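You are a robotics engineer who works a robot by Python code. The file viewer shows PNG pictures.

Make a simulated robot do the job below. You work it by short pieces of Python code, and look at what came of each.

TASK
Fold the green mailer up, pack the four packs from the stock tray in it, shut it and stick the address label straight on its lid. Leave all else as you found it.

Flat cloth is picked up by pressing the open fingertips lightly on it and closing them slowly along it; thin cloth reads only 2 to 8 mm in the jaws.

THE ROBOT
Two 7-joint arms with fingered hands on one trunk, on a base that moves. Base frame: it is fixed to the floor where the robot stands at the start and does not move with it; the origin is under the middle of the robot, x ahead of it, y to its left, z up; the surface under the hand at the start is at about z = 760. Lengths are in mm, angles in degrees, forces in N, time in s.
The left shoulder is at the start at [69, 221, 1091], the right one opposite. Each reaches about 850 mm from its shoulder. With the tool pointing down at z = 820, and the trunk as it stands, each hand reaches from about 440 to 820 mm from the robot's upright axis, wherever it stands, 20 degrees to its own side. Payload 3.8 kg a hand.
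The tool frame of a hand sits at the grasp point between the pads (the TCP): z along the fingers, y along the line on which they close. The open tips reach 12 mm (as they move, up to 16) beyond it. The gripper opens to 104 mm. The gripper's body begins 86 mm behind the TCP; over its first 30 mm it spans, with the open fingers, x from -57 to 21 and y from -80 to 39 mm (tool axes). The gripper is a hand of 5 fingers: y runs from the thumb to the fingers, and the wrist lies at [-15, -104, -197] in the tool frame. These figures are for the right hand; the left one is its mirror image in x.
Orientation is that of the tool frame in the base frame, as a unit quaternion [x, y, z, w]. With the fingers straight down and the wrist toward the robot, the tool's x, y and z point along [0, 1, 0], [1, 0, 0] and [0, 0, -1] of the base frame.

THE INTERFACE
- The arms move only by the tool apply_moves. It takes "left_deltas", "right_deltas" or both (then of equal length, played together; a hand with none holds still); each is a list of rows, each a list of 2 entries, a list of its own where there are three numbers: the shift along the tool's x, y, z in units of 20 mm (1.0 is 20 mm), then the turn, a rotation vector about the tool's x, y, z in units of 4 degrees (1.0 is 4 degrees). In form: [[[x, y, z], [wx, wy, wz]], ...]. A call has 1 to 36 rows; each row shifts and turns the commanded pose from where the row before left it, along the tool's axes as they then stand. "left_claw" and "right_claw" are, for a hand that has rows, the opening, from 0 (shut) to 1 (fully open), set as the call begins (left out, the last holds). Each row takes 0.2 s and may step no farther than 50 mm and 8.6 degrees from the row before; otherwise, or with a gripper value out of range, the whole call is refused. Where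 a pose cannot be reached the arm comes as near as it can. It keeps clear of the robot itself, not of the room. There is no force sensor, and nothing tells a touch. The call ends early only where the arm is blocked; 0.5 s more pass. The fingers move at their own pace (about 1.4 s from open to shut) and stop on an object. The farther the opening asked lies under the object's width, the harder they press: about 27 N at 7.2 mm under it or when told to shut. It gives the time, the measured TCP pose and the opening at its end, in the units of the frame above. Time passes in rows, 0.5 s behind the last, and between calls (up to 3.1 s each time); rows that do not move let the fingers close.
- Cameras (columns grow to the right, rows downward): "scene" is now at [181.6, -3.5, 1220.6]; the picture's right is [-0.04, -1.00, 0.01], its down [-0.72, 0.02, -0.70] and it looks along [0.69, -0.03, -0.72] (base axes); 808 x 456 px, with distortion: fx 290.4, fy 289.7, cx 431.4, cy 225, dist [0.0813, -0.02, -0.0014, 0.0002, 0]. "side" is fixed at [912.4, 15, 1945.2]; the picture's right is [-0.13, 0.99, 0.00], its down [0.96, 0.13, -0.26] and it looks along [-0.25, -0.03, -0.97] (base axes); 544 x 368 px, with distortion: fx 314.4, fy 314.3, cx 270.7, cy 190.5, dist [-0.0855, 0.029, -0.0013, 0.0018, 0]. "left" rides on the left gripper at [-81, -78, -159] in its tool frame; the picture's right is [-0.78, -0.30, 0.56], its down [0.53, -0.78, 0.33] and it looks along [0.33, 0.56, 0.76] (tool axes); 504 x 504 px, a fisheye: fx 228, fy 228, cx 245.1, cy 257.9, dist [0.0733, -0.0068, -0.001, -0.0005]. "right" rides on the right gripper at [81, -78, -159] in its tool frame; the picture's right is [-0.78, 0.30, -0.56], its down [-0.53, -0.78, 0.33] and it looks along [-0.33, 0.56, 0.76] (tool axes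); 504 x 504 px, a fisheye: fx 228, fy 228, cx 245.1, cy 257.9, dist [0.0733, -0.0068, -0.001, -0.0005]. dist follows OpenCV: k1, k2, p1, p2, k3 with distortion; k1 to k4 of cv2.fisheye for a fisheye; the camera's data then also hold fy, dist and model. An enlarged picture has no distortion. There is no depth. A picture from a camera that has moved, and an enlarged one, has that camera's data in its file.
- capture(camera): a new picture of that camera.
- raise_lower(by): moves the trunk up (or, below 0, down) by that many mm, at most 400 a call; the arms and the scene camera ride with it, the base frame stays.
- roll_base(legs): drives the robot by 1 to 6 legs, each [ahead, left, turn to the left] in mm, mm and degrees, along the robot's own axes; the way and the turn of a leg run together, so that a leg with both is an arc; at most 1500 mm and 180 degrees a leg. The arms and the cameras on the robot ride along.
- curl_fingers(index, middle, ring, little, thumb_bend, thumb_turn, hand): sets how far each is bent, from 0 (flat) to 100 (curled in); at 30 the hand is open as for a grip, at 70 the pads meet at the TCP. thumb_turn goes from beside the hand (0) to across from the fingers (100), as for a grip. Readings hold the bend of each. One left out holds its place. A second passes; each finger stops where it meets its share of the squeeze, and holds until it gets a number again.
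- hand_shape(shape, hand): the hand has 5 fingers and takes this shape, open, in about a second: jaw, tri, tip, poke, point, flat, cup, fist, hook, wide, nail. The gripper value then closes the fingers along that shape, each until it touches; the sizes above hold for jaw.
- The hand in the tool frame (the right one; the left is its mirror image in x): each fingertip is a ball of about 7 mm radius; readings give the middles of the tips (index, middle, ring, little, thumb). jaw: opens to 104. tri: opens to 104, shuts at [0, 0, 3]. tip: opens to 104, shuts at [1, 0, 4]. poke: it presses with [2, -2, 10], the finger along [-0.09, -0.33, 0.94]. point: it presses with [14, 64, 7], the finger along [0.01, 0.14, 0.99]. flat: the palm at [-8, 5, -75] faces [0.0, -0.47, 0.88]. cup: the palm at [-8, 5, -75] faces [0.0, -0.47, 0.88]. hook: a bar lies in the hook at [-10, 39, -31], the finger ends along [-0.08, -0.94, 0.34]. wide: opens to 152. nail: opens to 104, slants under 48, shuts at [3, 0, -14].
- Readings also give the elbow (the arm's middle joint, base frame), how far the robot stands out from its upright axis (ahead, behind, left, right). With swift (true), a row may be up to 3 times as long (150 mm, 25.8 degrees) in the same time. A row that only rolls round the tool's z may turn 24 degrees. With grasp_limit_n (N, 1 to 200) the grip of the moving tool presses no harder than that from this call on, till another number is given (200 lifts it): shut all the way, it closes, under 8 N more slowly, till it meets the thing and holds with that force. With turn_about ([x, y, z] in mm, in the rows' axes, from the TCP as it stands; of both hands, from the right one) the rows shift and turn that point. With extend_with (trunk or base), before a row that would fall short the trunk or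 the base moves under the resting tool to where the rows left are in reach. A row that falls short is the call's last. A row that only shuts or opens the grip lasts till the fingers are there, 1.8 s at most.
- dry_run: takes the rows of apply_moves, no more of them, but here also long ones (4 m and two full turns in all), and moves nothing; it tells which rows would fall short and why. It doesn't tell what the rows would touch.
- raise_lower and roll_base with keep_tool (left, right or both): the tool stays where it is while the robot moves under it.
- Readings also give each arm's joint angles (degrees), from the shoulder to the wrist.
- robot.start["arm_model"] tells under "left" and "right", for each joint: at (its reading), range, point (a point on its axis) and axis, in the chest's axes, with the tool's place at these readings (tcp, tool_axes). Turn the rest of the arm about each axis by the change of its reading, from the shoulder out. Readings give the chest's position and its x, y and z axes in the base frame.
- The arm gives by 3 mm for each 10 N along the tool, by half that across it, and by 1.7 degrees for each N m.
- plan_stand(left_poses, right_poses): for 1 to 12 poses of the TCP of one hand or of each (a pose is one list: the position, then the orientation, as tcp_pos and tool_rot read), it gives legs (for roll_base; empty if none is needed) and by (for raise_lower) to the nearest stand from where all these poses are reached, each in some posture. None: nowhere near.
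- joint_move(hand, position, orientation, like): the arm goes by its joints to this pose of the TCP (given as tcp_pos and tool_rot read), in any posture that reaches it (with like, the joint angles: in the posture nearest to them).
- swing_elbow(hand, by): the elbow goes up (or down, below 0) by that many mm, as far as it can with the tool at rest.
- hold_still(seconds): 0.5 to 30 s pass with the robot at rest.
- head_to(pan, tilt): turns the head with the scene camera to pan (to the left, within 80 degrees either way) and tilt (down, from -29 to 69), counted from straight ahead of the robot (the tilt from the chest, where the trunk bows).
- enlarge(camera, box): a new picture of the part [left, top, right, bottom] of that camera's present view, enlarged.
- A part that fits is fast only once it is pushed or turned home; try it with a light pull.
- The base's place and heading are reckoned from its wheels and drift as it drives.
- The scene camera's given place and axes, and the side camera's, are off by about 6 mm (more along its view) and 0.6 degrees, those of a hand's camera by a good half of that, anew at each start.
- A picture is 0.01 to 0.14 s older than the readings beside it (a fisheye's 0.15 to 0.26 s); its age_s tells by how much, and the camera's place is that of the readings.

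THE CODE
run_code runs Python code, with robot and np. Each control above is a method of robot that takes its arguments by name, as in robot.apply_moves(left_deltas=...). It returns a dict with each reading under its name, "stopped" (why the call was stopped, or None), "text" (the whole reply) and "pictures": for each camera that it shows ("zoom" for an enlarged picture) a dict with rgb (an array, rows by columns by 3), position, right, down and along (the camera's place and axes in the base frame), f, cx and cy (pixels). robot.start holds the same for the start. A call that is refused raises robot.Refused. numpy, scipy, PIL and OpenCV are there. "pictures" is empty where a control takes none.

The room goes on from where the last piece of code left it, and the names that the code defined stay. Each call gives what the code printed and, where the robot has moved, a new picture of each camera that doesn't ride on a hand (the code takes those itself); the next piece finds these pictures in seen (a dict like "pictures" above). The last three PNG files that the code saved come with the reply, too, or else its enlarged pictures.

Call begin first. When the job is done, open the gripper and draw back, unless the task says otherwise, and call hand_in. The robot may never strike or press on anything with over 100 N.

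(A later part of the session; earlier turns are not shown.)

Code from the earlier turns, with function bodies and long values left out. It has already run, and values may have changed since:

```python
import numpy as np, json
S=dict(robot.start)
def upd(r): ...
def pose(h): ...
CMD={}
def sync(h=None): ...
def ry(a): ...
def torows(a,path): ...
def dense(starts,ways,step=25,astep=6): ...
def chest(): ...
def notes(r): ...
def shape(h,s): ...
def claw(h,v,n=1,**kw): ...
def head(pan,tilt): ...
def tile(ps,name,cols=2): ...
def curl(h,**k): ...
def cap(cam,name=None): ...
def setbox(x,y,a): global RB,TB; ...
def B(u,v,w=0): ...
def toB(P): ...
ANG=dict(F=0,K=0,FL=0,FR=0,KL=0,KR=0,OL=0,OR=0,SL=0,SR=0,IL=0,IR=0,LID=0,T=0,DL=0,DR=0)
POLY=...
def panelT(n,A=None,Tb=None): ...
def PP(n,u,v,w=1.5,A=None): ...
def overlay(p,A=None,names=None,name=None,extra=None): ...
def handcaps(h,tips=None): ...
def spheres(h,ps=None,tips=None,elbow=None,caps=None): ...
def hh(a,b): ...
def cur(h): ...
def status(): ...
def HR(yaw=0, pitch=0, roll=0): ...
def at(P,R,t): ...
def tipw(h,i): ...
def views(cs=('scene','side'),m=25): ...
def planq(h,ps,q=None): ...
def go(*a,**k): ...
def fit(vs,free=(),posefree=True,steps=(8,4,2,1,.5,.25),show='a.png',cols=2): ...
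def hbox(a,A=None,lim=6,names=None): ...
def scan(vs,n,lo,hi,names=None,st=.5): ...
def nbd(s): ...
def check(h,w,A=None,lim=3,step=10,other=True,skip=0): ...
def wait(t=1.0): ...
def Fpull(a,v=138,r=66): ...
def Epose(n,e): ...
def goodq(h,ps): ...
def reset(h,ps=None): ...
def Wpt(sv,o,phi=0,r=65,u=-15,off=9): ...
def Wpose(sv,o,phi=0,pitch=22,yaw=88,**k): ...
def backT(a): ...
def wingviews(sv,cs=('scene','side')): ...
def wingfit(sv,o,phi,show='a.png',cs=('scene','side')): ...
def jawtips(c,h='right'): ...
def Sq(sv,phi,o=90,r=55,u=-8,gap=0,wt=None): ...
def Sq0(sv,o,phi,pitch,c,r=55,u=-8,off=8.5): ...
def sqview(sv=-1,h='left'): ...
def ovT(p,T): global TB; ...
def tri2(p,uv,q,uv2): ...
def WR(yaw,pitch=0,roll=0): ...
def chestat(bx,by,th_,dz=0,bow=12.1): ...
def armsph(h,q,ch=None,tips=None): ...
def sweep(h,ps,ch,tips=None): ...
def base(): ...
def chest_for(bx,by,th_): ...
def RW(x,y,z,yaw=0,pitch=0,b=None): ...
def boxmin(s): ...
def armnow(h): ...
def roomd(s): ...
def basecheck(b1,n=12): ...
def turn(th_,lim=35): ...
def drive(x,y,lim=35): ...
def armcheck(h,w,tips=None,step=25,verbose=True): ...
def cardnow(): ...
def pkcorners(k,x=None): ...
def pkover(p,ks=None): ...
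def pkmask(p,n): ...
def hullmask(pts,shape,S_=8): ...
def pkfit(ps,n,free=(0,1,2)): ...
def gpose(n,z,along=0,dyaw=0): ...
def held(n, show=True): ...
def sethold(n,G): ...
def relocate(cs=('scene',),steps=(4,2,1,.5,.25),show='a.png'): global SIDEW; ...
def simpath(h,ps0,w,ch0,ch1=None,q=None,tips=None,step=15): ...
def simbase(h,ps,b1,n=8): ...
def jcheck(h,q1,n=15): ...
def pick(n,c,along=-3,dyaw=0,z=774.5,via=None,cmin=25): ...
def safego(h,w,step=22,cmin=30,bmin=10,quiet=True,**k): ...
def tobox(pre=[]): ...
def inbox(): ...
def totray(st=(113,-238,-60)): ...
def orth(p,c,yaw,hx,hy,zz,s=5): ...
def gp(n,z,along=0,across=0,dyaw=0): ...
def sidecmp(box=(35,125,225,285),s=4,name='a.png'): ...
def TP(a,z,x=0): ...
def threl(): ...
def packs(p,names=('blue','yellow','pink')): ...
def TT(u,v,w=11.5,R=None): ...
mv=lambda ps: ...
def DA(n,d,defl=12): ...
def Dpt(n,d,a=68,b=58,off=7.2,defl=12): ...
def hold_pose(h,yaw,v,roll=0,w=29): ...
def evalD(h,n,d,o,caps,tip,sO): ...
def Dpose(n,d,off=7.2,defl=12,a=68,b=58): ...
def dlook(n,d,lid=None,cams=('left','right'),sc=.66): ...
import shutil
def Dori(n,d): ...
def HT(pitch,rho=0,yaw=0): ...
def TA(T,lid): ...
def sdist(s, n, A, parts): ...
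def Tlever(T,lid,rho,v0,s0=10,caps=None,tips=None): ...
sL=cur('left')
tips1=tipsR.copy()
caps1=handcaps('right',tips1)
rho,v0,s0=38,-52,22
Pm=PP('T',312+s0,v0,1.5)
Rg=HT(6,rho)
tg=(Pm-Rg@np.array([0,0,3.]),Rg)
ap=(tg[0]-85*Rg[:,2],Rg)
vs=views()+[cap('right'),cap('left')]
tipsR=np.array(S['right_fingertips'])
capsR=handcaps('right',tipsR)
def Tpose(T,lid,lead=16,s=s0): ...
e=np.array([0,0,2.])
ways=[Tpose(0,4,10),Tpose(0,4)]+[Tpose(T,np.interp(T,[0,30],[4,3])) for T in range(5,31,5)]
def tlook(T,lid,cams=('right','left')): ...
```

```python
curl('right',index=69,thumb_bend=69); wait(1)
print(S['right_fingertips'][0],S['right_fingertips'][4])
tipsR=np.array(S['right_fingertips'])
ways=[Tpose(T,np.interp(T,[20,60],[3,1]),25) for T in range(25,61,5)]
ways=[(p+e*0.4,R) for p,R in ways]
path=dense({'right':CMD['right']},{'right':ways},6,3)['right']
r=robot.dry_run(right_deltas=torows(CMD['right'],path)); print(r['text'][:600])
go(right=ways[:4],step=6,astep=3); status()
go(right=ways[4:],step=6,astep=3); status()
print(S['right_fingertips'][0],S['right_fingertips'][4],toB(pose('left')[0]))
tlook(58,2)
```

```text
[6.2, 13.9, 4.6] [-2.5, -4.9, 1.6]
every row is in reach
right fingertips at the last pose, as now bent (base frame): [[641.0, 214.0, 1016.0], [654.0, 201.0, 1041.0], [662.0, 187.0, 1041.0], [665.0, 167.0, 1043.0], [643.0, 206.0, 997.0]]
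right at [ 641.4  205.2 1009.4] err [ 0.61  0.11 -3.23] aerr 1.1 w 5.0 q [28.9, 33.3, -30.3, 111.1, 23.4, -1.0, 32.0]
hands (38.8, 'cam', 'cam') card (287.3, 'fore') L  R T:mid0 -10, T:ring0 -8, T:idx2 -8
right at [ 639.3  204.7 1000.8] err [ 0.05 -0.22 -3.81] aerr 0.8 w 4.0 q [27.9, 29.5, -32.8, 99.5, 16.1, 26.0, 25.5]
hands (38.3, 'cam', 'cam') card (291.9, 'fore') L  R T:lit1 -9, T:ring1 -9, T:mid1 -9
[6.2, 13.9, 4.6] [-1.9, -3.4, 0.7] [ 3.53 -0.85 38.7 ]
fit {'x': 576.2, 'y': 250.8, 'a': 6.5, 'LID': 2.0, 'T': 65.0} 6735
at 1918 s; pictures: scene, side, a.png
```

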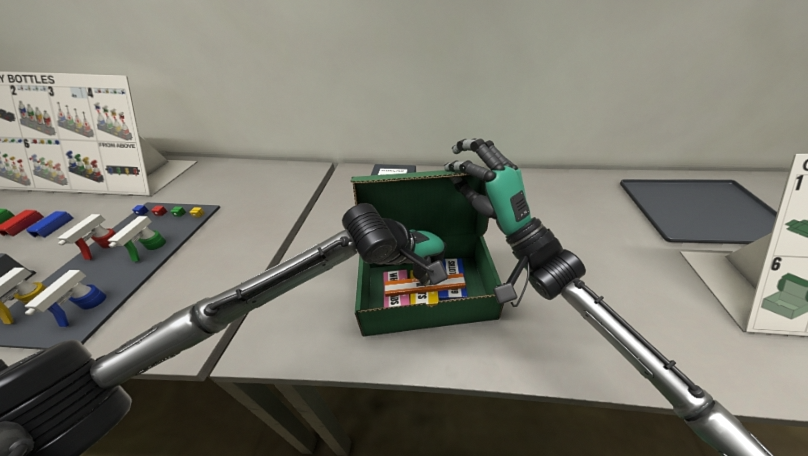

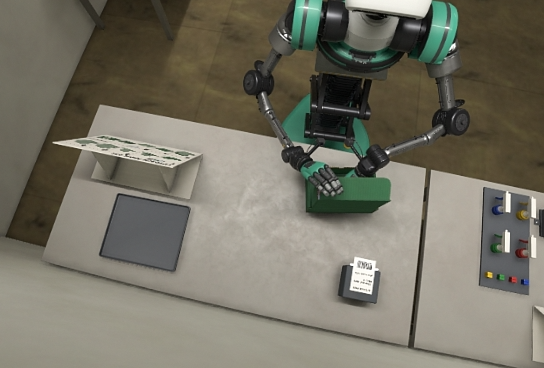

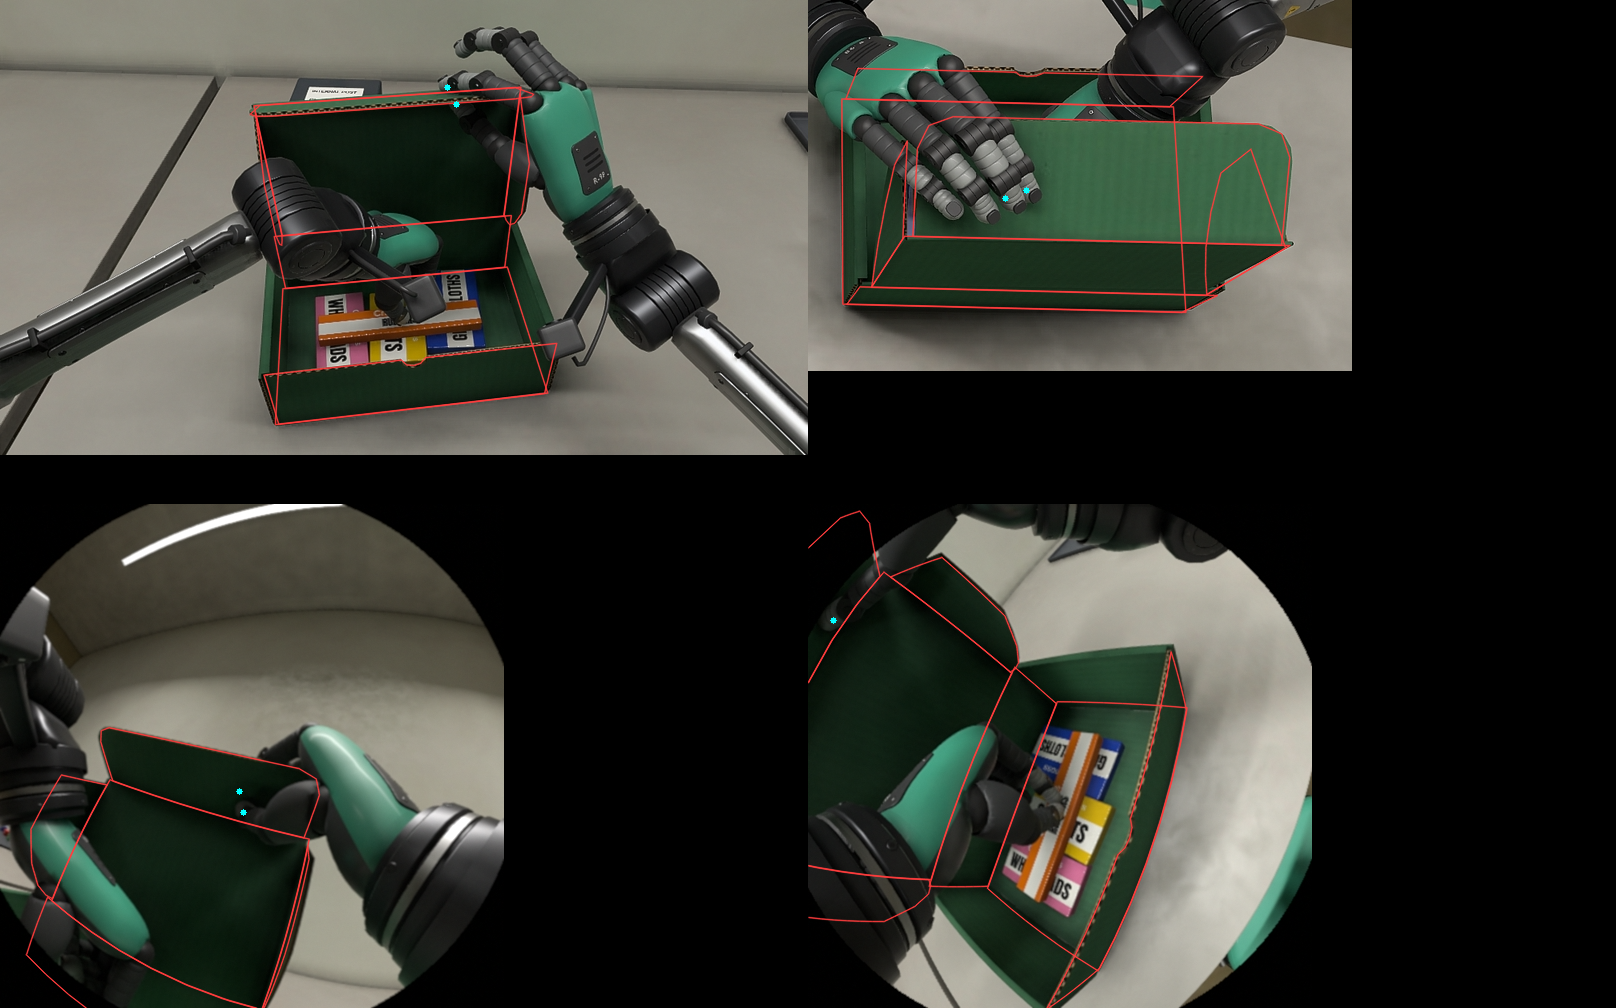

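```python
tipsR=np.array(S['right_fingertips']); 
p0,R0=CMD['right']; Cc=PP('LID',312,0)
def rotC(ps,deg,Cc,shift=(0,0,0)):
    Q=RB@ry(-deg)@RB.T; return (Cc+Q@(ps[0]-Cc)+RB@np.array(shift,float),Q@ps[1])
for dd in (0,5,9):
    ps=rotC((p0,R0),dd,Cc); q,el,e_=planq('right',ps); s=armsph('right',q); print(dd,hh(s,cur('left')),hbox(s,TA(65+dd,2),lim=30,names=[n for n in POLY if n not in('T','LID')]))
go(right=[rotC((p0,R0),dd,Cc,(0,0,dd/6)) for dd in (3,6,9)],step=6,astep=3)
tlook(73,2); shutil.copy('a.png','b.png')
wait(15)
go(right=[rotC((p0,R0),dd,Cc,(0,0,2)) for dd in np.arange(4,-37,-5)],step=6,astep=3)
curl('right',index=52,thumb_bend=52); wait(1.5)
tlook(48,2)
```

```text
0 (37.0, 'cam', 'cam') DR:th0 15, DR:th1 22, DR:palm 29
5 (44.2, 'cam', 'cam') DR:th0 10, DR:th1 18, DR:palm 24
9 (51.9, 'cam', 'cam') DR:th0 7, DR:th1 16, DR:palm 21
right at [638.4 206.2 997.9] err [ 0.31  1.42 -4.11] aerr 1.2 w 4.0 q [29.3, 26.7, -33.8, 92.5, 13.2, 38.0, 23.0]
fit {'x': 576.2, 'y': 250.3, 'a': 7.6, 'LID': 1.0, 'T': 72.0} 7859
right at [ 652.   207.1 1016.7] err [ 2.21  0.77 -3.7 ] aerr 0.7 w 2.6 q [37.2, 35.4, -31.6, 113.7, 31.1, -22.4, 38.6]
fit {'x': 577.2, 'y': 251.3, 'a': 7.1, 'LID': 1.5, 'T': 47.5} 8534
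at 1941 s; pictures: scene, side, b.png, a.png
```

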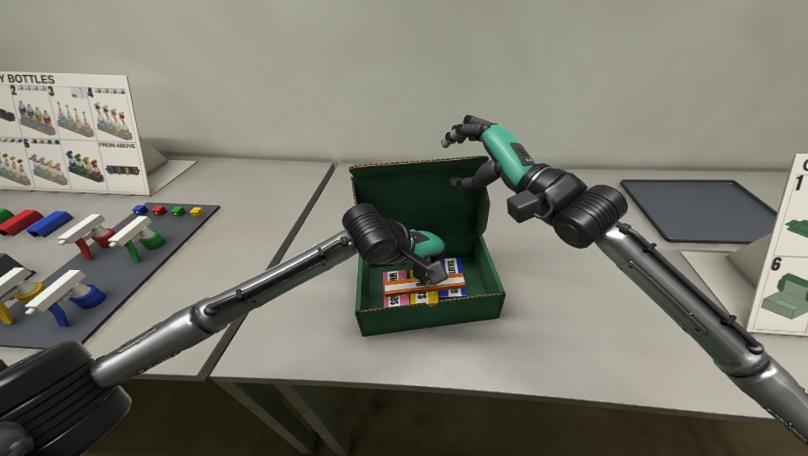

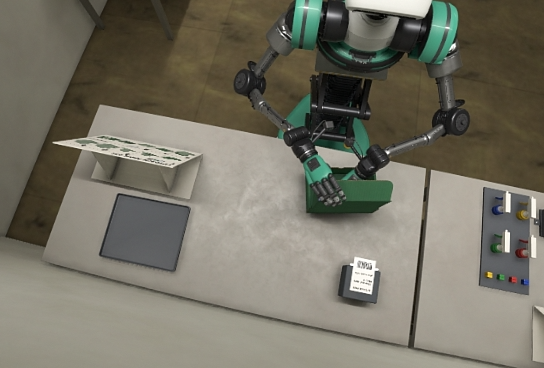

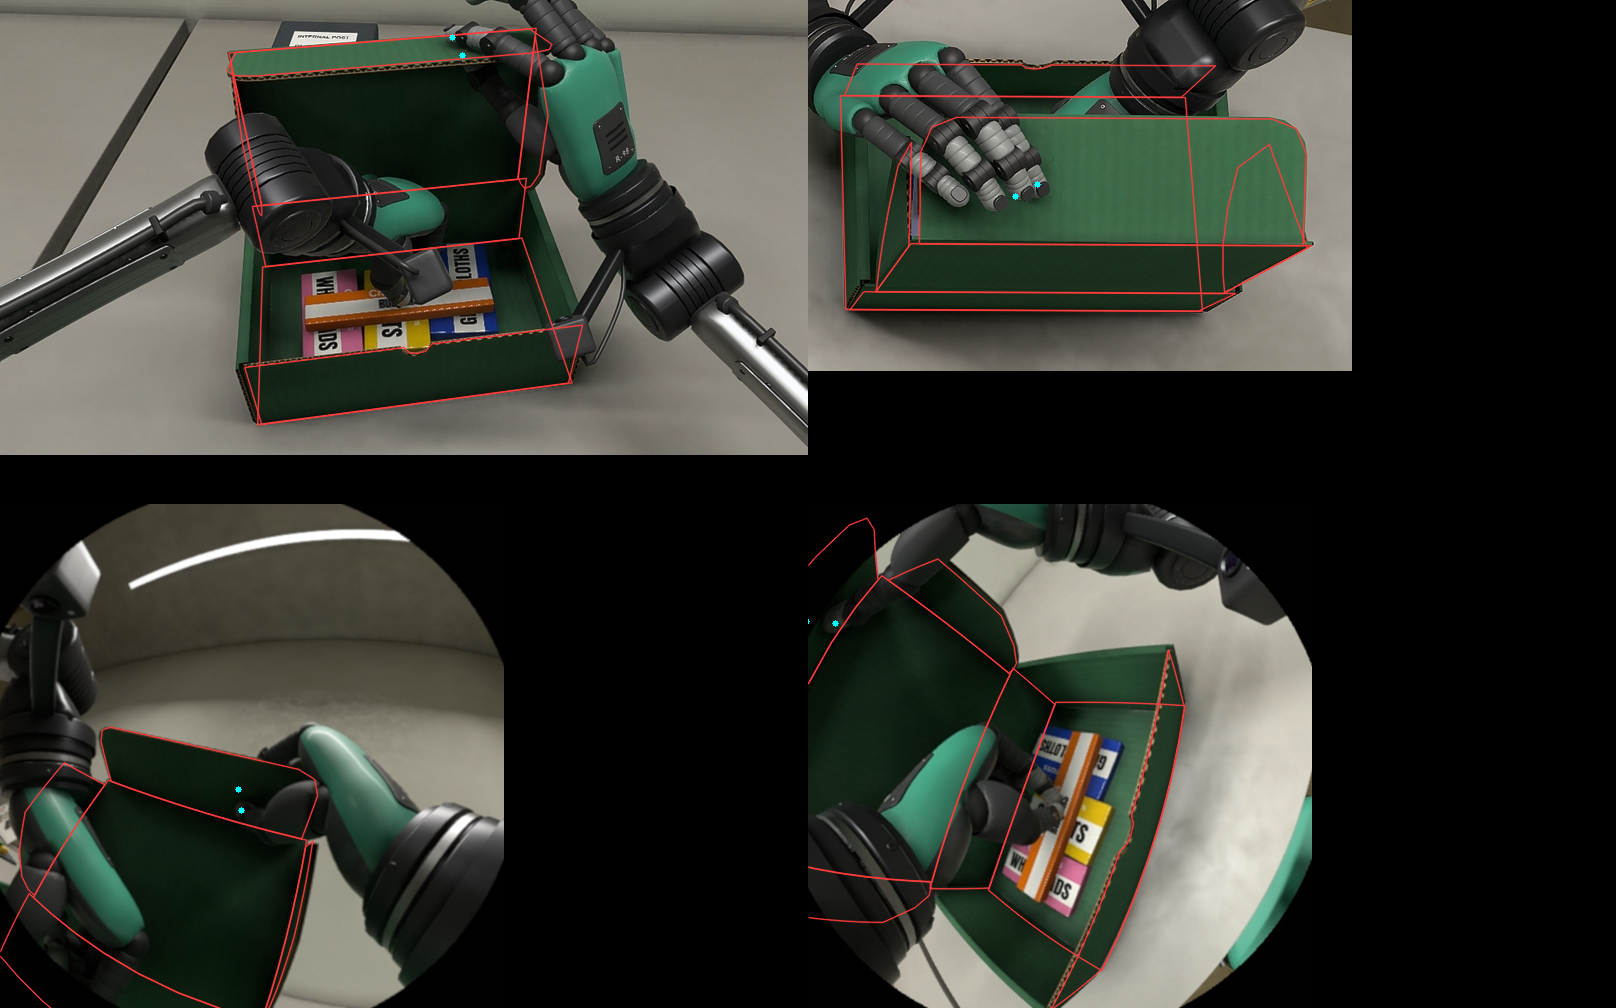

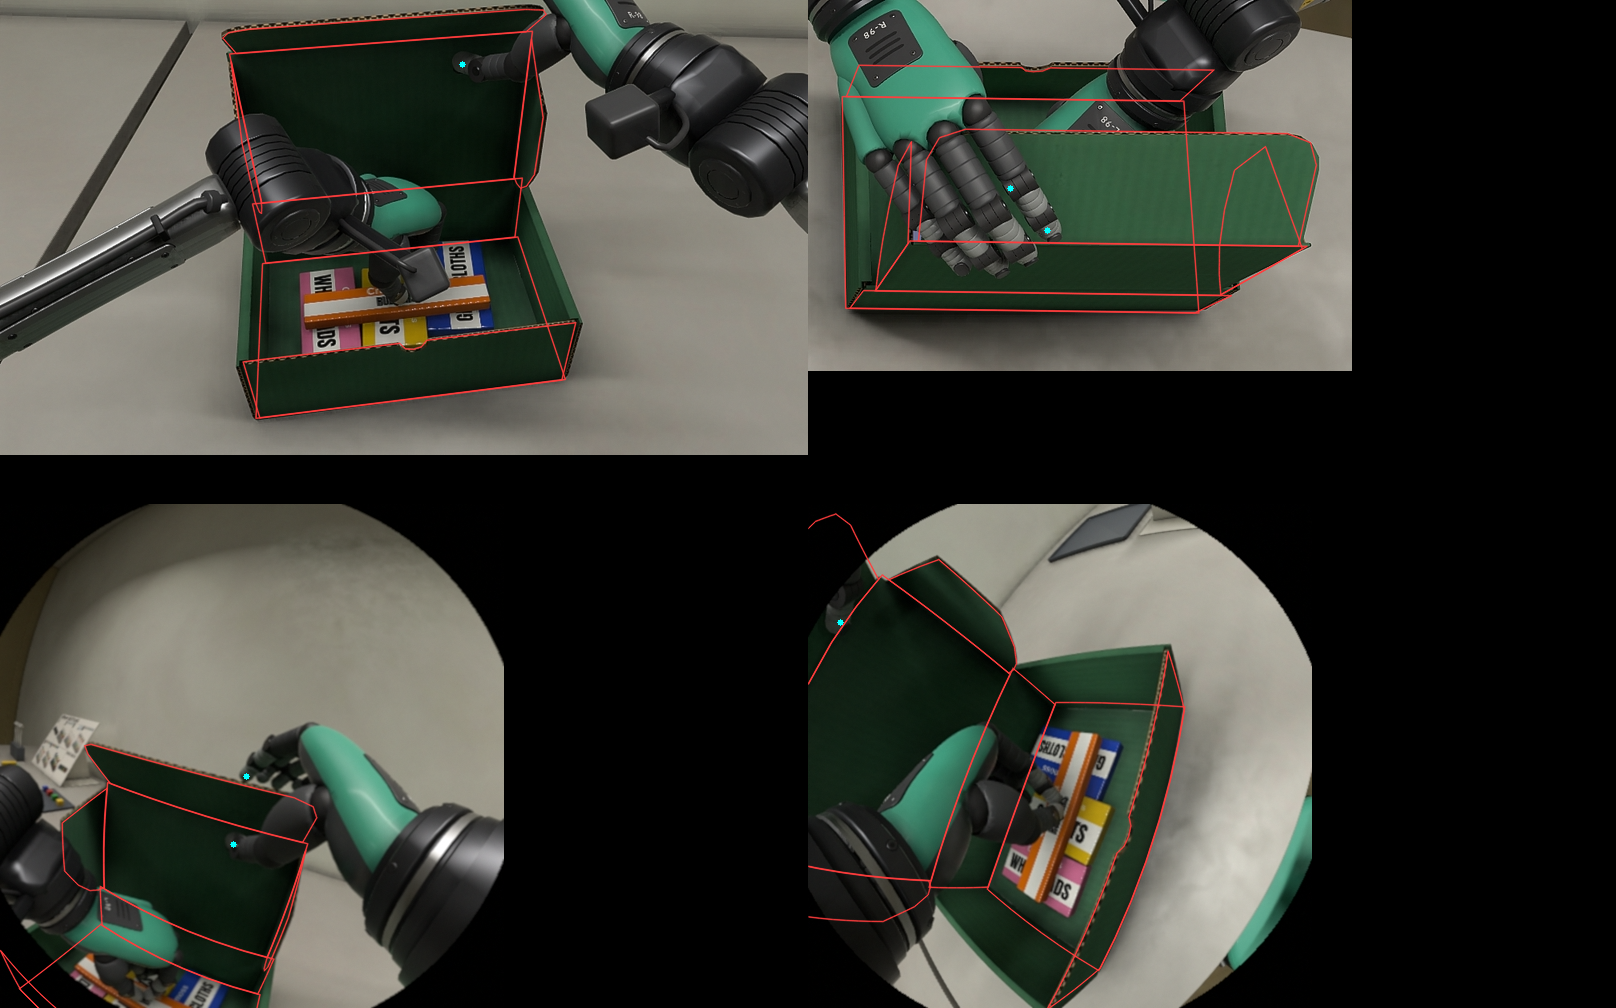

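```python
tips1=np.array(S['right_fingertips']); tips1[0]=[6,8.7,4.2]; tips1[4]=[0,-8.7,3]
def Tpinch(T,lid,s=54,v=-52,pit=None,rho=38):
    R=HT(min(T+lid-2,72+(T-72)*0.2) if pit is None else pit,rho); return at(PP('T',312+s,v,1.5,TA(T,lid)),R,[2,0,3.5])
sL=cur('left'); q=None
for T in (47.5,60,75,85,95):
    ps=Tpinch(T,2); q,el,e_=planq('right',ps,q); s=armsph('right',q,tips=tips1); print(T,np.round(toB(ps[0])),np.round(q),round(e_,1),hh(s,sL),hbox(s,TA(T,2),lim=25))
```

```text
47.5 [ 42. -56. 272.] [ 35.  38. -29. 120.  32. -27.  41.] 0.0 (93.3, 'cam', 'cam') T:th2 -1, T:idx2 -0, T:th1 2
60 [ 35. -56. 262.] [ 27.  36. -27. 119.  25. -11.  36.] 0.0 (61.7, 'cam', 'cam') T:th2 -1, T:idx2 0, T:th1 2
75 [ 29. -56. 249.] [ 22.  34. -28. 114.  20.   7.  30.] 0.0 (45.7, 'cam', 'cam') T:th2 -1, T:idx2 0, T:th1 2
85 [ 28. -56. 239.] [ 21.  34. -29. 112.  19.  12.  29.] 0.0 (46.5, 'cam', 'cam') T:th1 -1, T:th2 -1, T:idx2 0
95 [ 28. -56. 230.] [ 21.  33. -29. 110.  18.  16.  28.] 0.0 (48.6, 'cam', 'cam') T:th1 -3, T:th2 -2, T:idx2 0
at 1941 s; pictures: none, as the robot has not moved
```

```python
def Tpinch(T,lid,s=54,v=-52,pit=None,rho=38):
    R=HT(min(T+lid-2,72+(T-72)*0.55) if pit is None else pit,rho); p,R=at(PP('T',312+s,v,1.5,TA(T,lid)),R,[2,0,3.5]); return p+np.array([0,0,2.5]),R
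for T in (85,92):
    ps=Tpinch(T,2); q,el,e_=planq('right',ps,q); s=armsph('right',q,tips=tips1); print(T,hh(s,sL),hbox(s,TA(T,2),lim=25))
go(right=Tpinch(47.5,1.5),step=8)
curl('right',index=72,thumb_bend=70); wait(1.2); print(S['right_fingertips'][0],S['right_fingertips'][4])
go(right=[Tpinch(T,2) for T in (54,60,66,72,78,85,92)],step=6,astep=3)
print(S['right_fingertips'][0],S['right_fingertips'][4],toB(pose('left')[0]))
tlook(90,2)
```

```text
85 (47.3, 'cam', 'cam') T:th2 -3, T:th1 -2, T:idx2 3
92 (49.6, 'cam', 'cam') T:th2 -3, T:th1 -3, T:idx2 3
right at [ 629.3  202.2 1033.4] err [ 1.7   0.72 -2.25] aerr 0.5 w 47.5 q [36.4, 37.9, -29.1, 119.5, 33.3, -28.4, 41.4]
[4.0, 4.2, 2.1] [-2.4, -9.9, 3.9]
right at [611.9 200.6 996.3] err [0.55 1.15 0.15] aerr 0.4 w 0.0 q [21.9, 31.5, -30.1, 106.4, 15.1, 22.8, 27.0]
[3.4, 0.4, 0.2] [-2.0, -11.1, 2.0] [-0.06 -2.96 38.8 ]
fit {'x': 577.2, 'y': 251.3, 'a': 8.4, 'LID': 1.5, 'T': 92.0} 6860
at 1948 s; pictures: scene, side, a.png
```

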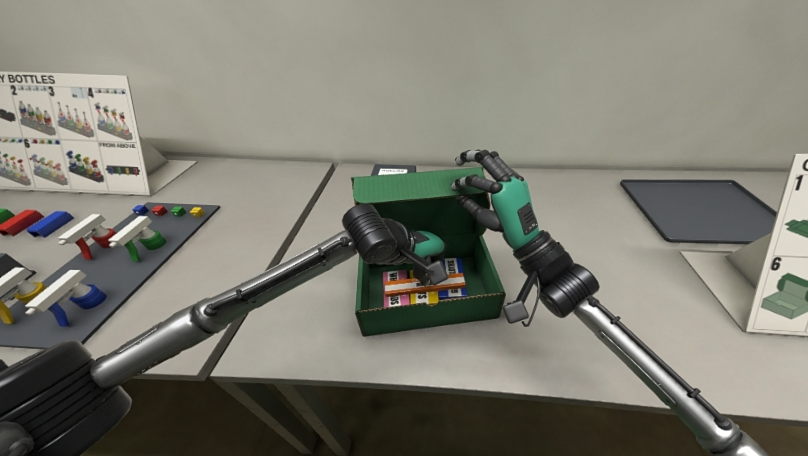

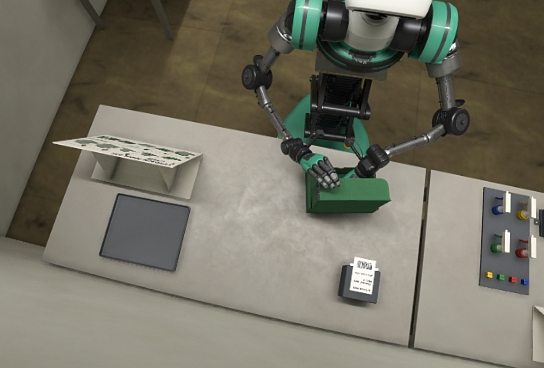

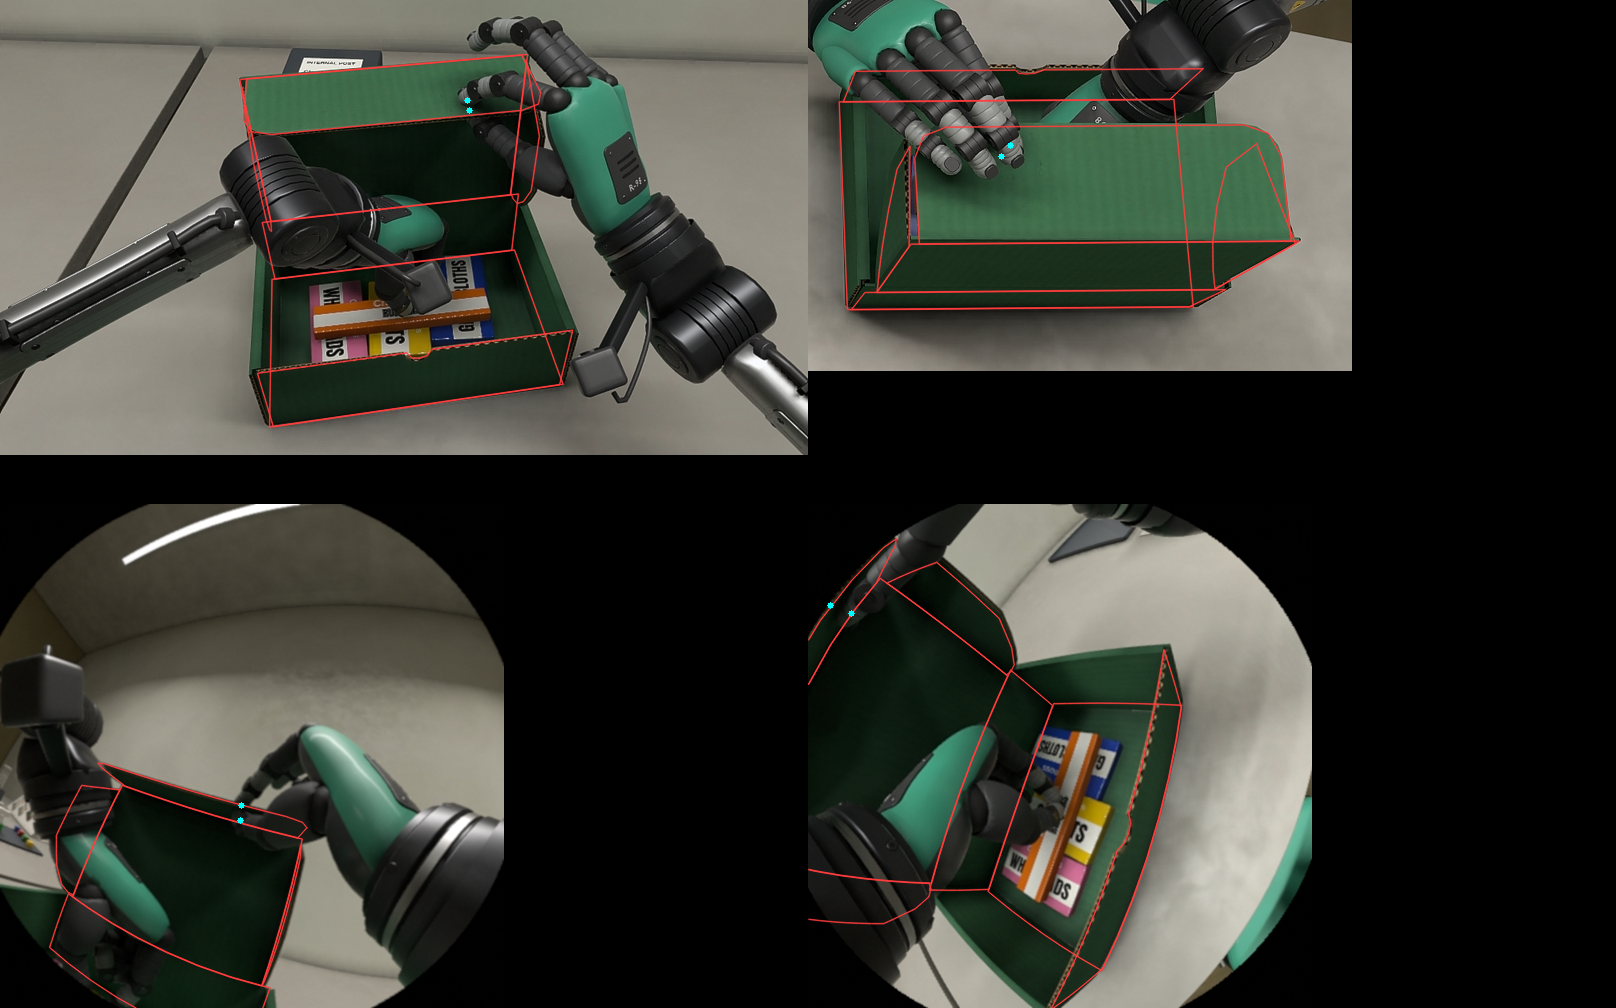

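```python
go(right=[Tpinch(T,1.5) for T in (85,78,72,65)],step=6,astep=3,quiet=True)
curl('right',index=52,thumb_bend=52); wait(1.2)
p,R=CMD['right']; wr=[(p-45*R[:,2],R),(B(-30,-200,290),HT(40,20))]
check('right',wr,A=TA(64,1.5),lim=6); print(simpath('right',CMD['right'],wr,chest()))
go(right=wr,step=15,quiet=True)
vs=views(); ANG['T']=64; fit(vs,free=('LID','T'),steps=(4,2,1,.5),show=None)
p,R=CMD['left']
wl=[(p+np.array([0,0,22]),R),(B(-25,-3,95),R),(B(-55,0,125),R),(B(-85,60,150),R),(B(-70,230,170),HR(-45))]
check('left',wl,lim=15,skip=2); print(simpath('left',CMD['left'],wl,chest()))
tile([overlay(p,names=['B','F','K','LID','T','DL','DR']) for p in vs],'a.png',2)
```

```text
check right hands 64.4 room 271.5 ikerr 0.0
(array([ 13.77,  70.85,   0.31, 134.9 ,  43.89, -33.38,  50.02]), 0.0, 291.4, 9)
fit {'x': 576.2, 'y': 250.8, 'a': 7.9, 'LID': 1.5, 'T': 57.0} 8387
check left hands 144.8 room 135.5 ikerr 0.0
(array([ 44.96,  90.06, -35.06, 134.2 ,  84.74, -53.66,   9.36]), 0.0, 528.0, 8)
at 1955 s; pictures: scene, side, a.png
```

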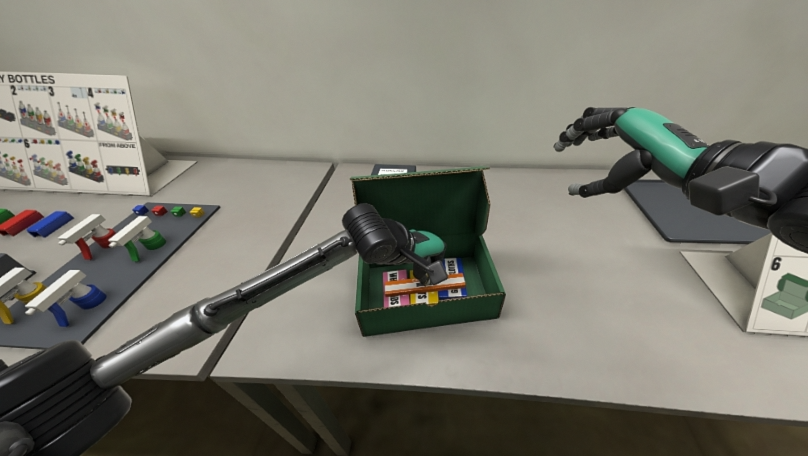

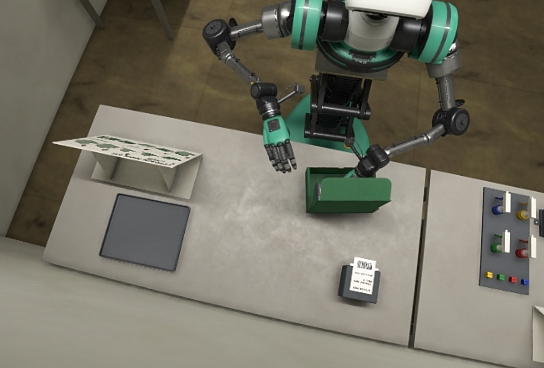

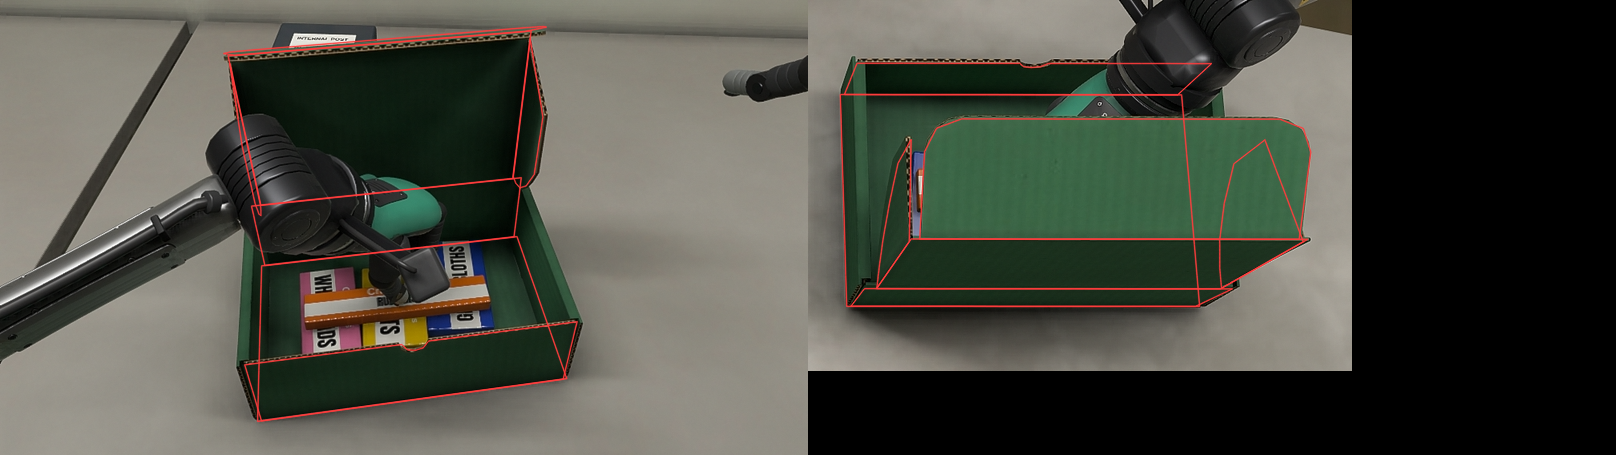

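```python
p,R=CMD['left']
wl=[(p+np.array([0,0,22]),R),(B(-25,-3,95),R),(B(-50,0,122),R),(B(-68,70,135),R),(B(-60,170,135),R),(B(-25,250,140),HR(-48))]
check('left',wl,lim=15,skip=2); print(simpath('left',CMD['left'],wl,chest()))
go(left=wl[0],step=5,quiet=True); go(left=wl[1:],step=18)
vs=views()+[cap('left'),cap('right')]; fit(vs,free=('LID','T','DL','DR','K','F'),steps=(2,1,.5,.25),show=None)
scan(vs,'T',50,75); scan(vs,'DL',80,110); scan(vs,'DR',80,110)
tile([overlay(p,names=['B','F','K','LID','T','DL','DR']) for p in vs],'a.png',2)
```

```text
check left hands 146.5 room 135.8 ikerr 0.0
(array([ 45.97,  83.04, -39.24, 122.54,  86.1 , -53.95,  -3.56]), 0.0, 528.0, 12)
left at [516.4 495.8 898.9] err [-0.78  0.73 -2.1 ] aerr 0.1 w 5.7 q [43.9, 83.2, -37.6, 122.8, 85.9, -53.8, -3.6]
fit {'x': 576.4, 'y': 251.8, 'a': 7.9, 'LID': 0.2, 'T': 62.8, 'DL': 97.8, 'DR': 94.2, 'K': 88.4, 'F': 91.2} 30626
scan T 63.0 [(63.0, 0.36), (73.0, 0.12), (73.5, 0.03), (74.5, 0.01)]
scan DL 97.0 [(96.5, 0.12), (86.0, 0.0), (97.5, 0.19), (101.0, 0.0)]
scan DR 95.0 [(94.5, 0.02), (95.0, 0.09), (108.0, 0.01), (95.0, 0.22)]
at 1961 s; pictures: scene, side, a.png
```

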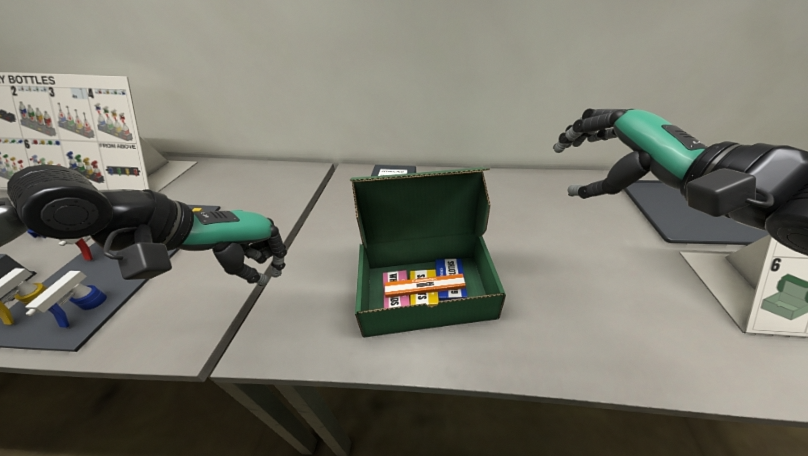

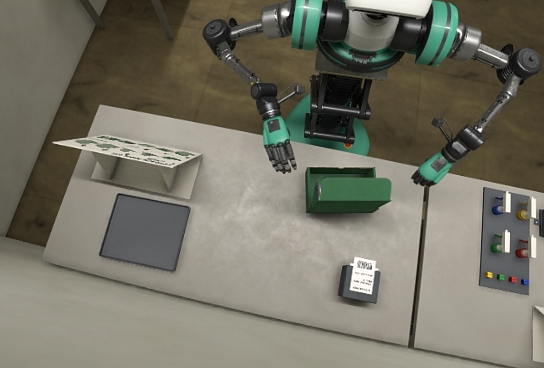

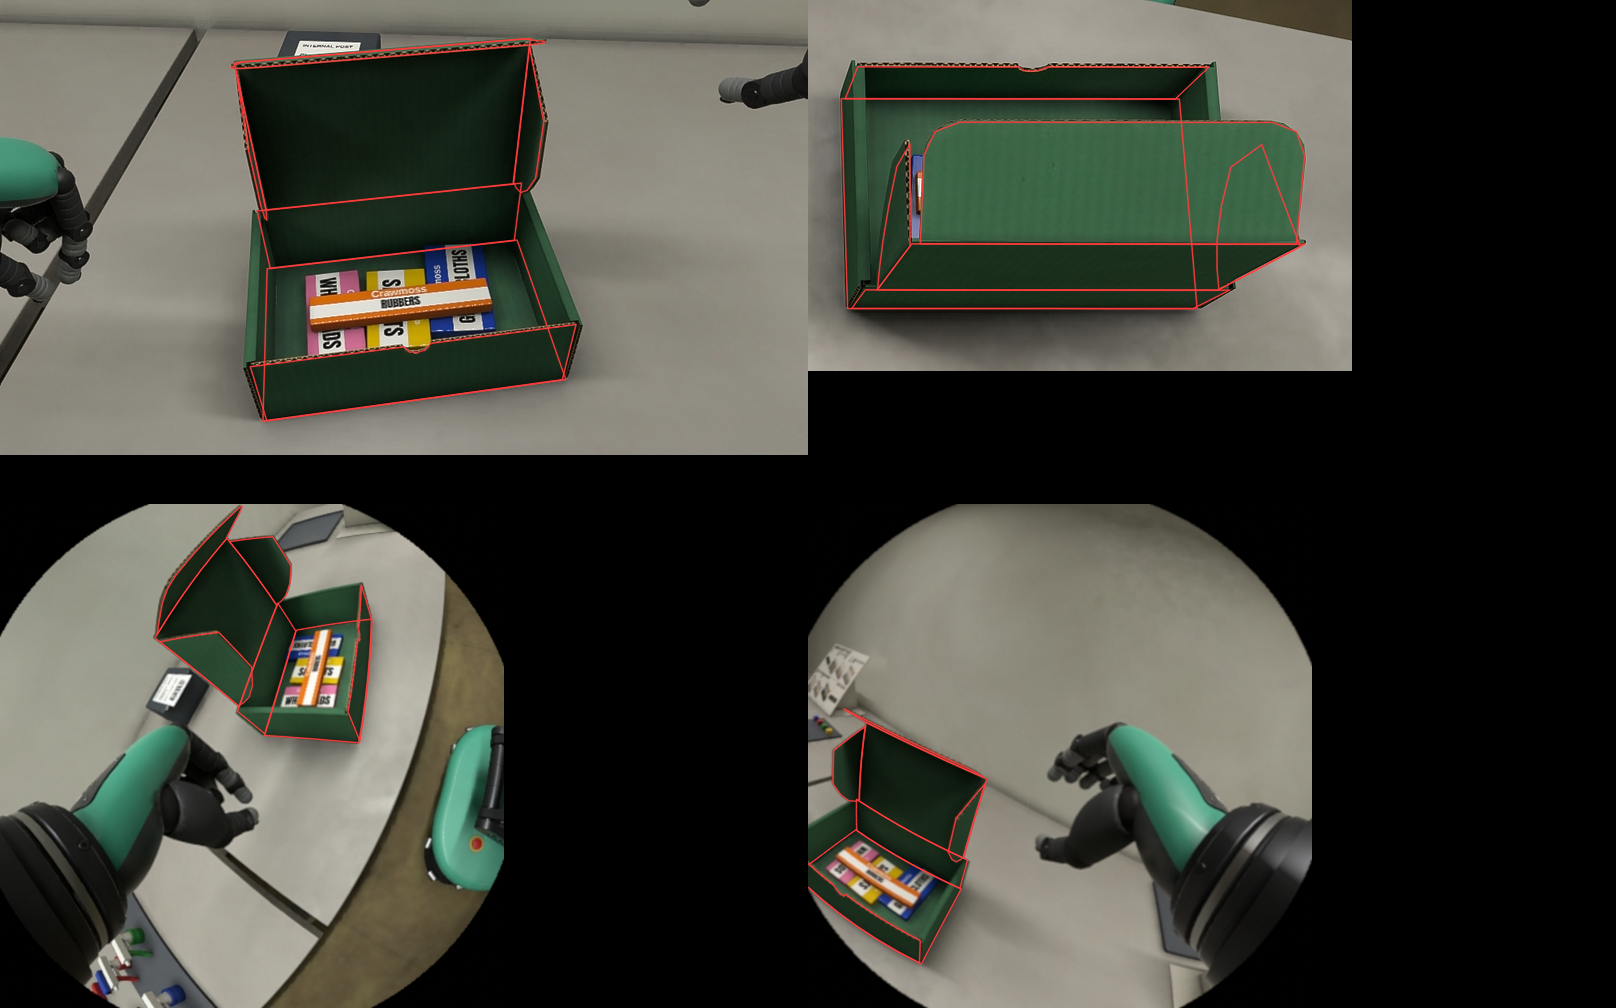

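```python
r=upd(robot.raise_lower(by=100)); print(r['stopped'],notes(r)); sync(); head(0,44)
claw('right',0.68,3); shape('right','jaw'); claw('right',0.68,3); claw('left',1.0,3); wait(2)
tipsR=np.array(S['right_fingertips']); tipsL=np.array(S['left_fingertips']); print(tipsR,tipsL); capsR=handcaps('right',tipsR)
def corner(T,lid,s=56,v=0,pmin=0,foff=7.2):
    A=TA(T,lid); Pt=PP('T',312+s,v,-7.4,A); Tl=panelT('LID',A); best=None
    for pit in np.arange(-40,90,.25):
        ps=at(Pt,HT(pit,0),tipsR[4]); f=np.array([ps[0]+ps[1]@tipsR[i] for i in (0,1)]); ql=(f-Tl[:3,3])@Tl[:3,:3]; h=(-ql[:,2]).min()
        if best is None and h>foff and False: pass
        if h<foff and best is None and pit>-40 and prev>=foff: best=(pit,ql[0,0]-157.5)
        prev=h
    return best,Pt
def corner(T,lid,s=56,v=0,pmin=0,foff=7.2):
    A=TA(T,lid); Pt=PP('T',312+s,v,-7.4,A); Tl=panelT('LID',A); sol=None
    for pit in np.arange(lid-70,lid+10,.25):
        ps=at(Pt,HT(pit,0),tipsR[4]); f=np.array([ps[0]+ps[1]@tipsR[i] for i in (0,1)]); ql=(f-Tl[:3,3])@Tl[:3,:3]; h=(-ql[:,2]).min()
        if h>=foff: sol=(pit,ql[0,0]-157.5); break
    pit=max(sol[0],pmin); return at(Pt,HT(pit,0),tipsR[4]),round(pit,1),round(sol[1])
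q=None
for T,lid in ((63,0),(72,10),(80,20),(80,30),(80,40),(80,55),(95,55),(106,55),(106,62),(106,68)):
    ps,pit,a_=corner(T,lid); q,el,e_=planq('right',ps,q); s=armsph('right',q,tips=tipsR)
    print(T,lid,pit,a_,np.round(toB(ps[0])),np.round(q),round(e_,1),hbox(s,TA(T,lid),lim=8),'tip',np.round(toB(PP('T',384.5,0,0,TA(T,lid))),1))
print(toB(PP('F',-156.5,50,3)),toB(PP('K',140,50,0)))
sR=s
for yaw,vv in((-90,40),(-90,30),(-90,50)):
    ps=(B(92,vv,64),HR(yaw,0,0)); q,el,e_=planq('left',ps); s=armsph('left',q,tips=tipsL); print(yaw,vv,np.round(q),round(e_,1),roomd(s),hbox(s,TA(80,55),lim=25),hh(s,sR),[hh(s,spheres('right',corner(80,l)[0],caps=capsR)) for l in (40,55)])
```

```text
None []
[[  6.4  41.2   3.4]
 [-11.   42.1   4.3]
 [-27.3  42.8  -0.1]
 [-42.6  44.2 -12.9]
 [ -0.3 -42.5   3.1]] [[ -0.2  57.6   2.1]
 [  8.1  -4.1 -48.5]
 [ 25.2  -7.1 -54.4]
 [ 36.2  -8.9 -62.7]
 [  0.8 -58.8   0.6]]
63 0 0 125 [ 84.   0. 272.] [ 64.   5. -48.  78.  25. -87.  38.] 0.1 T:th2 -1 tip [ 23.1  -0.  270.2]
72 10 0 121 [ 48.   0. 254.] [ 59.   9. -49.  88.  24. -90.  42.] 0.0 T:th2 -1 tip [-12.1   0.  246.2]
80 20 0 117 [ 19.   0. 230.] [ 54.  13. -51.  96.  22. -91.  44.] 0.0 T:th2 -1 tip [-39.   -0.  217.3]
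80 30 0 117 [ -5.   0. 210.] [ 50.  15. -52. 101.  20. -91.  47.] 0.0 T:th2 -1 tip [-61.1   0.  194.2]
80 40 0 117 [-25.   0. 185.] [ 46.  17. -54. 105.  18. -90.  49.] 0.0 LID:idx2 3, LID:mid2 3, LID:ring2 7, T:th2 -1 tip [-78.8   0.  167.7]
80 55 11.8 117 [-48.   0. 152.] [ 37.  24. -60. 114.   2. -80.  57.] 0.0 LID:idx2 0, LID:mid2 0, LID:ring2 4, T:th2 -1 tip [-96.2   0.  123.2]
95 55 15.0 106 [-39.   0. 143.] [ 37.  25. -61. 112.  -2. -76.  59.] 0.0 LID:idx2 0, LID:mid2 0, LID:ring2 4, T:th2 -1 tip [-81.7   0.  111. ]
106 55 14.5 95 [-30.   0. 136.] [ 37.  24. -61. 109.  -2. -75.  59.] 0.0 LID:idx2 0, LID:mid2 0, LID:ring2 3, T:th2 -1 tip [-69.4  -0.  104.6]
106 62 21.5 95 [-36.   0. 122.] [ 33.  26. -64. 111. -13. -69.  65.] 0.0 LID:idx2 0, LID:mid2 0, LID:ring2 3, T:th2 -1 tip [-71.3   0.   86. ]
106 68 27.5 95 [-40.   0. 110.] [ 30.  27. -66. 110. -24. -65.  71.] 0.0 F:th2 4, LID:idx2 0, LID:mid2 0, LID:ring2 3, T:th2 -1 tip [-71.1  -0.   70. ]
[-76.12  50.    78.65] [82.55 50.   62.13]
-90 40 [ 63.   7. -45.  30.  78. -68. -77.] 0.4 {'card': 570.1, 'box': -20, 'disp': 106.6, 'nb': 291.4, 'table': 55.9} K:idx1 -1, K:idx2 -0, K:th2 -0, LID:idx1 -1, LID:idx2 -0, LID:th2 -0, KL:th2 17, KL:th1 23, DL:th2 14, DL:th1 15, OL:th2 20, OL:th1 25, SL:th2 20, SL:th1 21, IL:th2 17, IL:th1 21 (67.6, 'palm', 'idx2') [(55.0, 'palm', 'idx2'), (69.8, 'fore', 'cam')]
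-90 30 [ 64.   5. -45.  27.  78. -68. -78.] 0.5 {'card': 560.8, 'box': -21, 'disp': 106.0, 'nb': 301.0, 'table': 55.9} K:idx1 -1, K:idx2 -0, K:th2 -0, LID:idx1 -1, LID:idx2 -0, LID:th2 -0, DL:th2 23, DL:th1 24 (65.7, 'palm', 'mid1') [(54.0, 'palm', 'idx2'), (60.6, 'fore', 'cam')]
-90 50 [ 62.   8. -46.  32.  79. -69. -77.] 0.4 {'card': 579.5, 'box': -20, 'disp': 107.8, 'nb': 283.0, 'table': 55.8} K:idx1 -1, K:idx2 -0, K:th2 0, LID:idx1 -1, LID:idx2 -0, LID:th2 0, KL:th2 9, KL:th1 14, DL:th2 6, DL:th1 7, OL:th2 11, OL:th1 16, SL:th2 12, SL:th1 13, IL:th2 11, IL:th1 13 (69.4, 'palm', 'idx2') [(57.1, 'palm', 'idx2'), (72.2, 'palm', 'idx2')]
at 1976 s; pictures: scene, side
```

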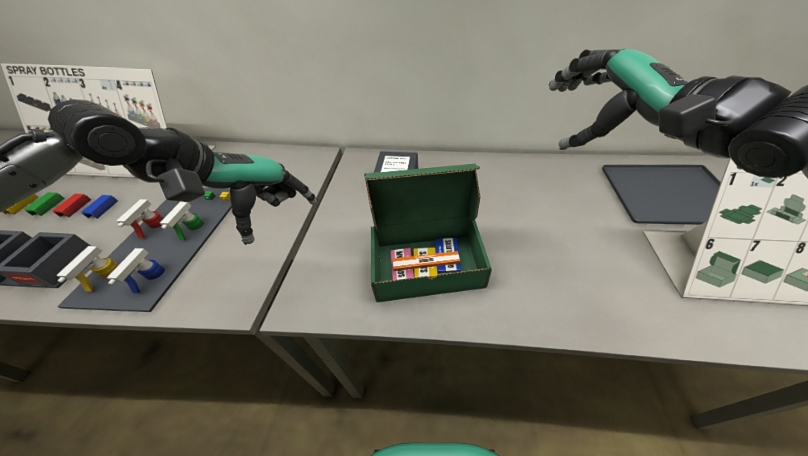

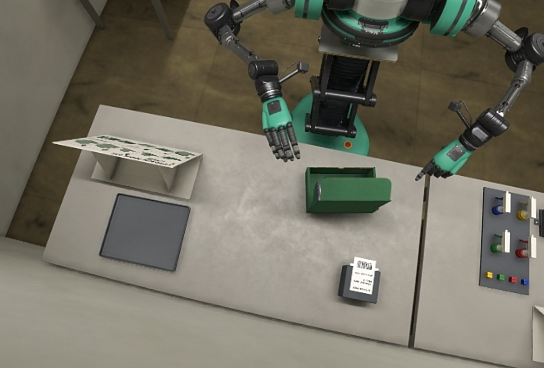

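```python
ps0=corner(63,0)[0]; up=(ps0[0]+np.array([0,0,18]),ps0[1])
wr=[(B(50,-110,370),HT(15,5)),(ps0[0]+np.array([0,0,60]),ps0[1]),up]
check('right',wr,lim=10); print(simpath('right',CMD['right'],wr,chest()))
go(right=wr,step=20)
eR=CMD['right'][0]-pose('right')[0]; print(eR)
def cp(T,lid,**k): p,R=corner(T,lid,**k)[0]; return (p+eR,R)
go(right=[cp(63,0),cp(67,4),cp(71,9),cp(75,14),cp(79,20)],step=6)
print(toB(tipw('right',4)),S['right_fingertips'][4])
tlook(79,20,cams=('left','right')); shutil.copy('a.png','b.png')
```

```text
check right hands 153.3 room 228.7 ikerr 0.0
(array([ 69.6 ,   7.8 , -52.91,  77.38,  30.9 , -86.72,  41.09]), 0.0, 316.4, 17)
right at [ 657.9  262.8 1052.7] err [-1.34 -0.8   1.84] aerr 0.3 w 72.2 q [69.9, 8.6, -53.7, 78.0, 31.6, -86.5, 41.5]
[ 1.34  0.8  -1.84]
right at [596.9 256.1 992.2] err [0.6  0.58 1.96] aerr 0.2 w 72.9 q [58.6, 15.7, -56.4, 95.1, 26.8, -88.3, 48.7]
[-22.76   1.78 227.91] [0.5, -43.6, 3.3]
fit {'x': 576.4, 'y': 250.8, 'a': 7.7, 'LID': 21.0, 'T': 68.0} 16799
at 1987 s; pictures: scene, side, a.png, b.png
```

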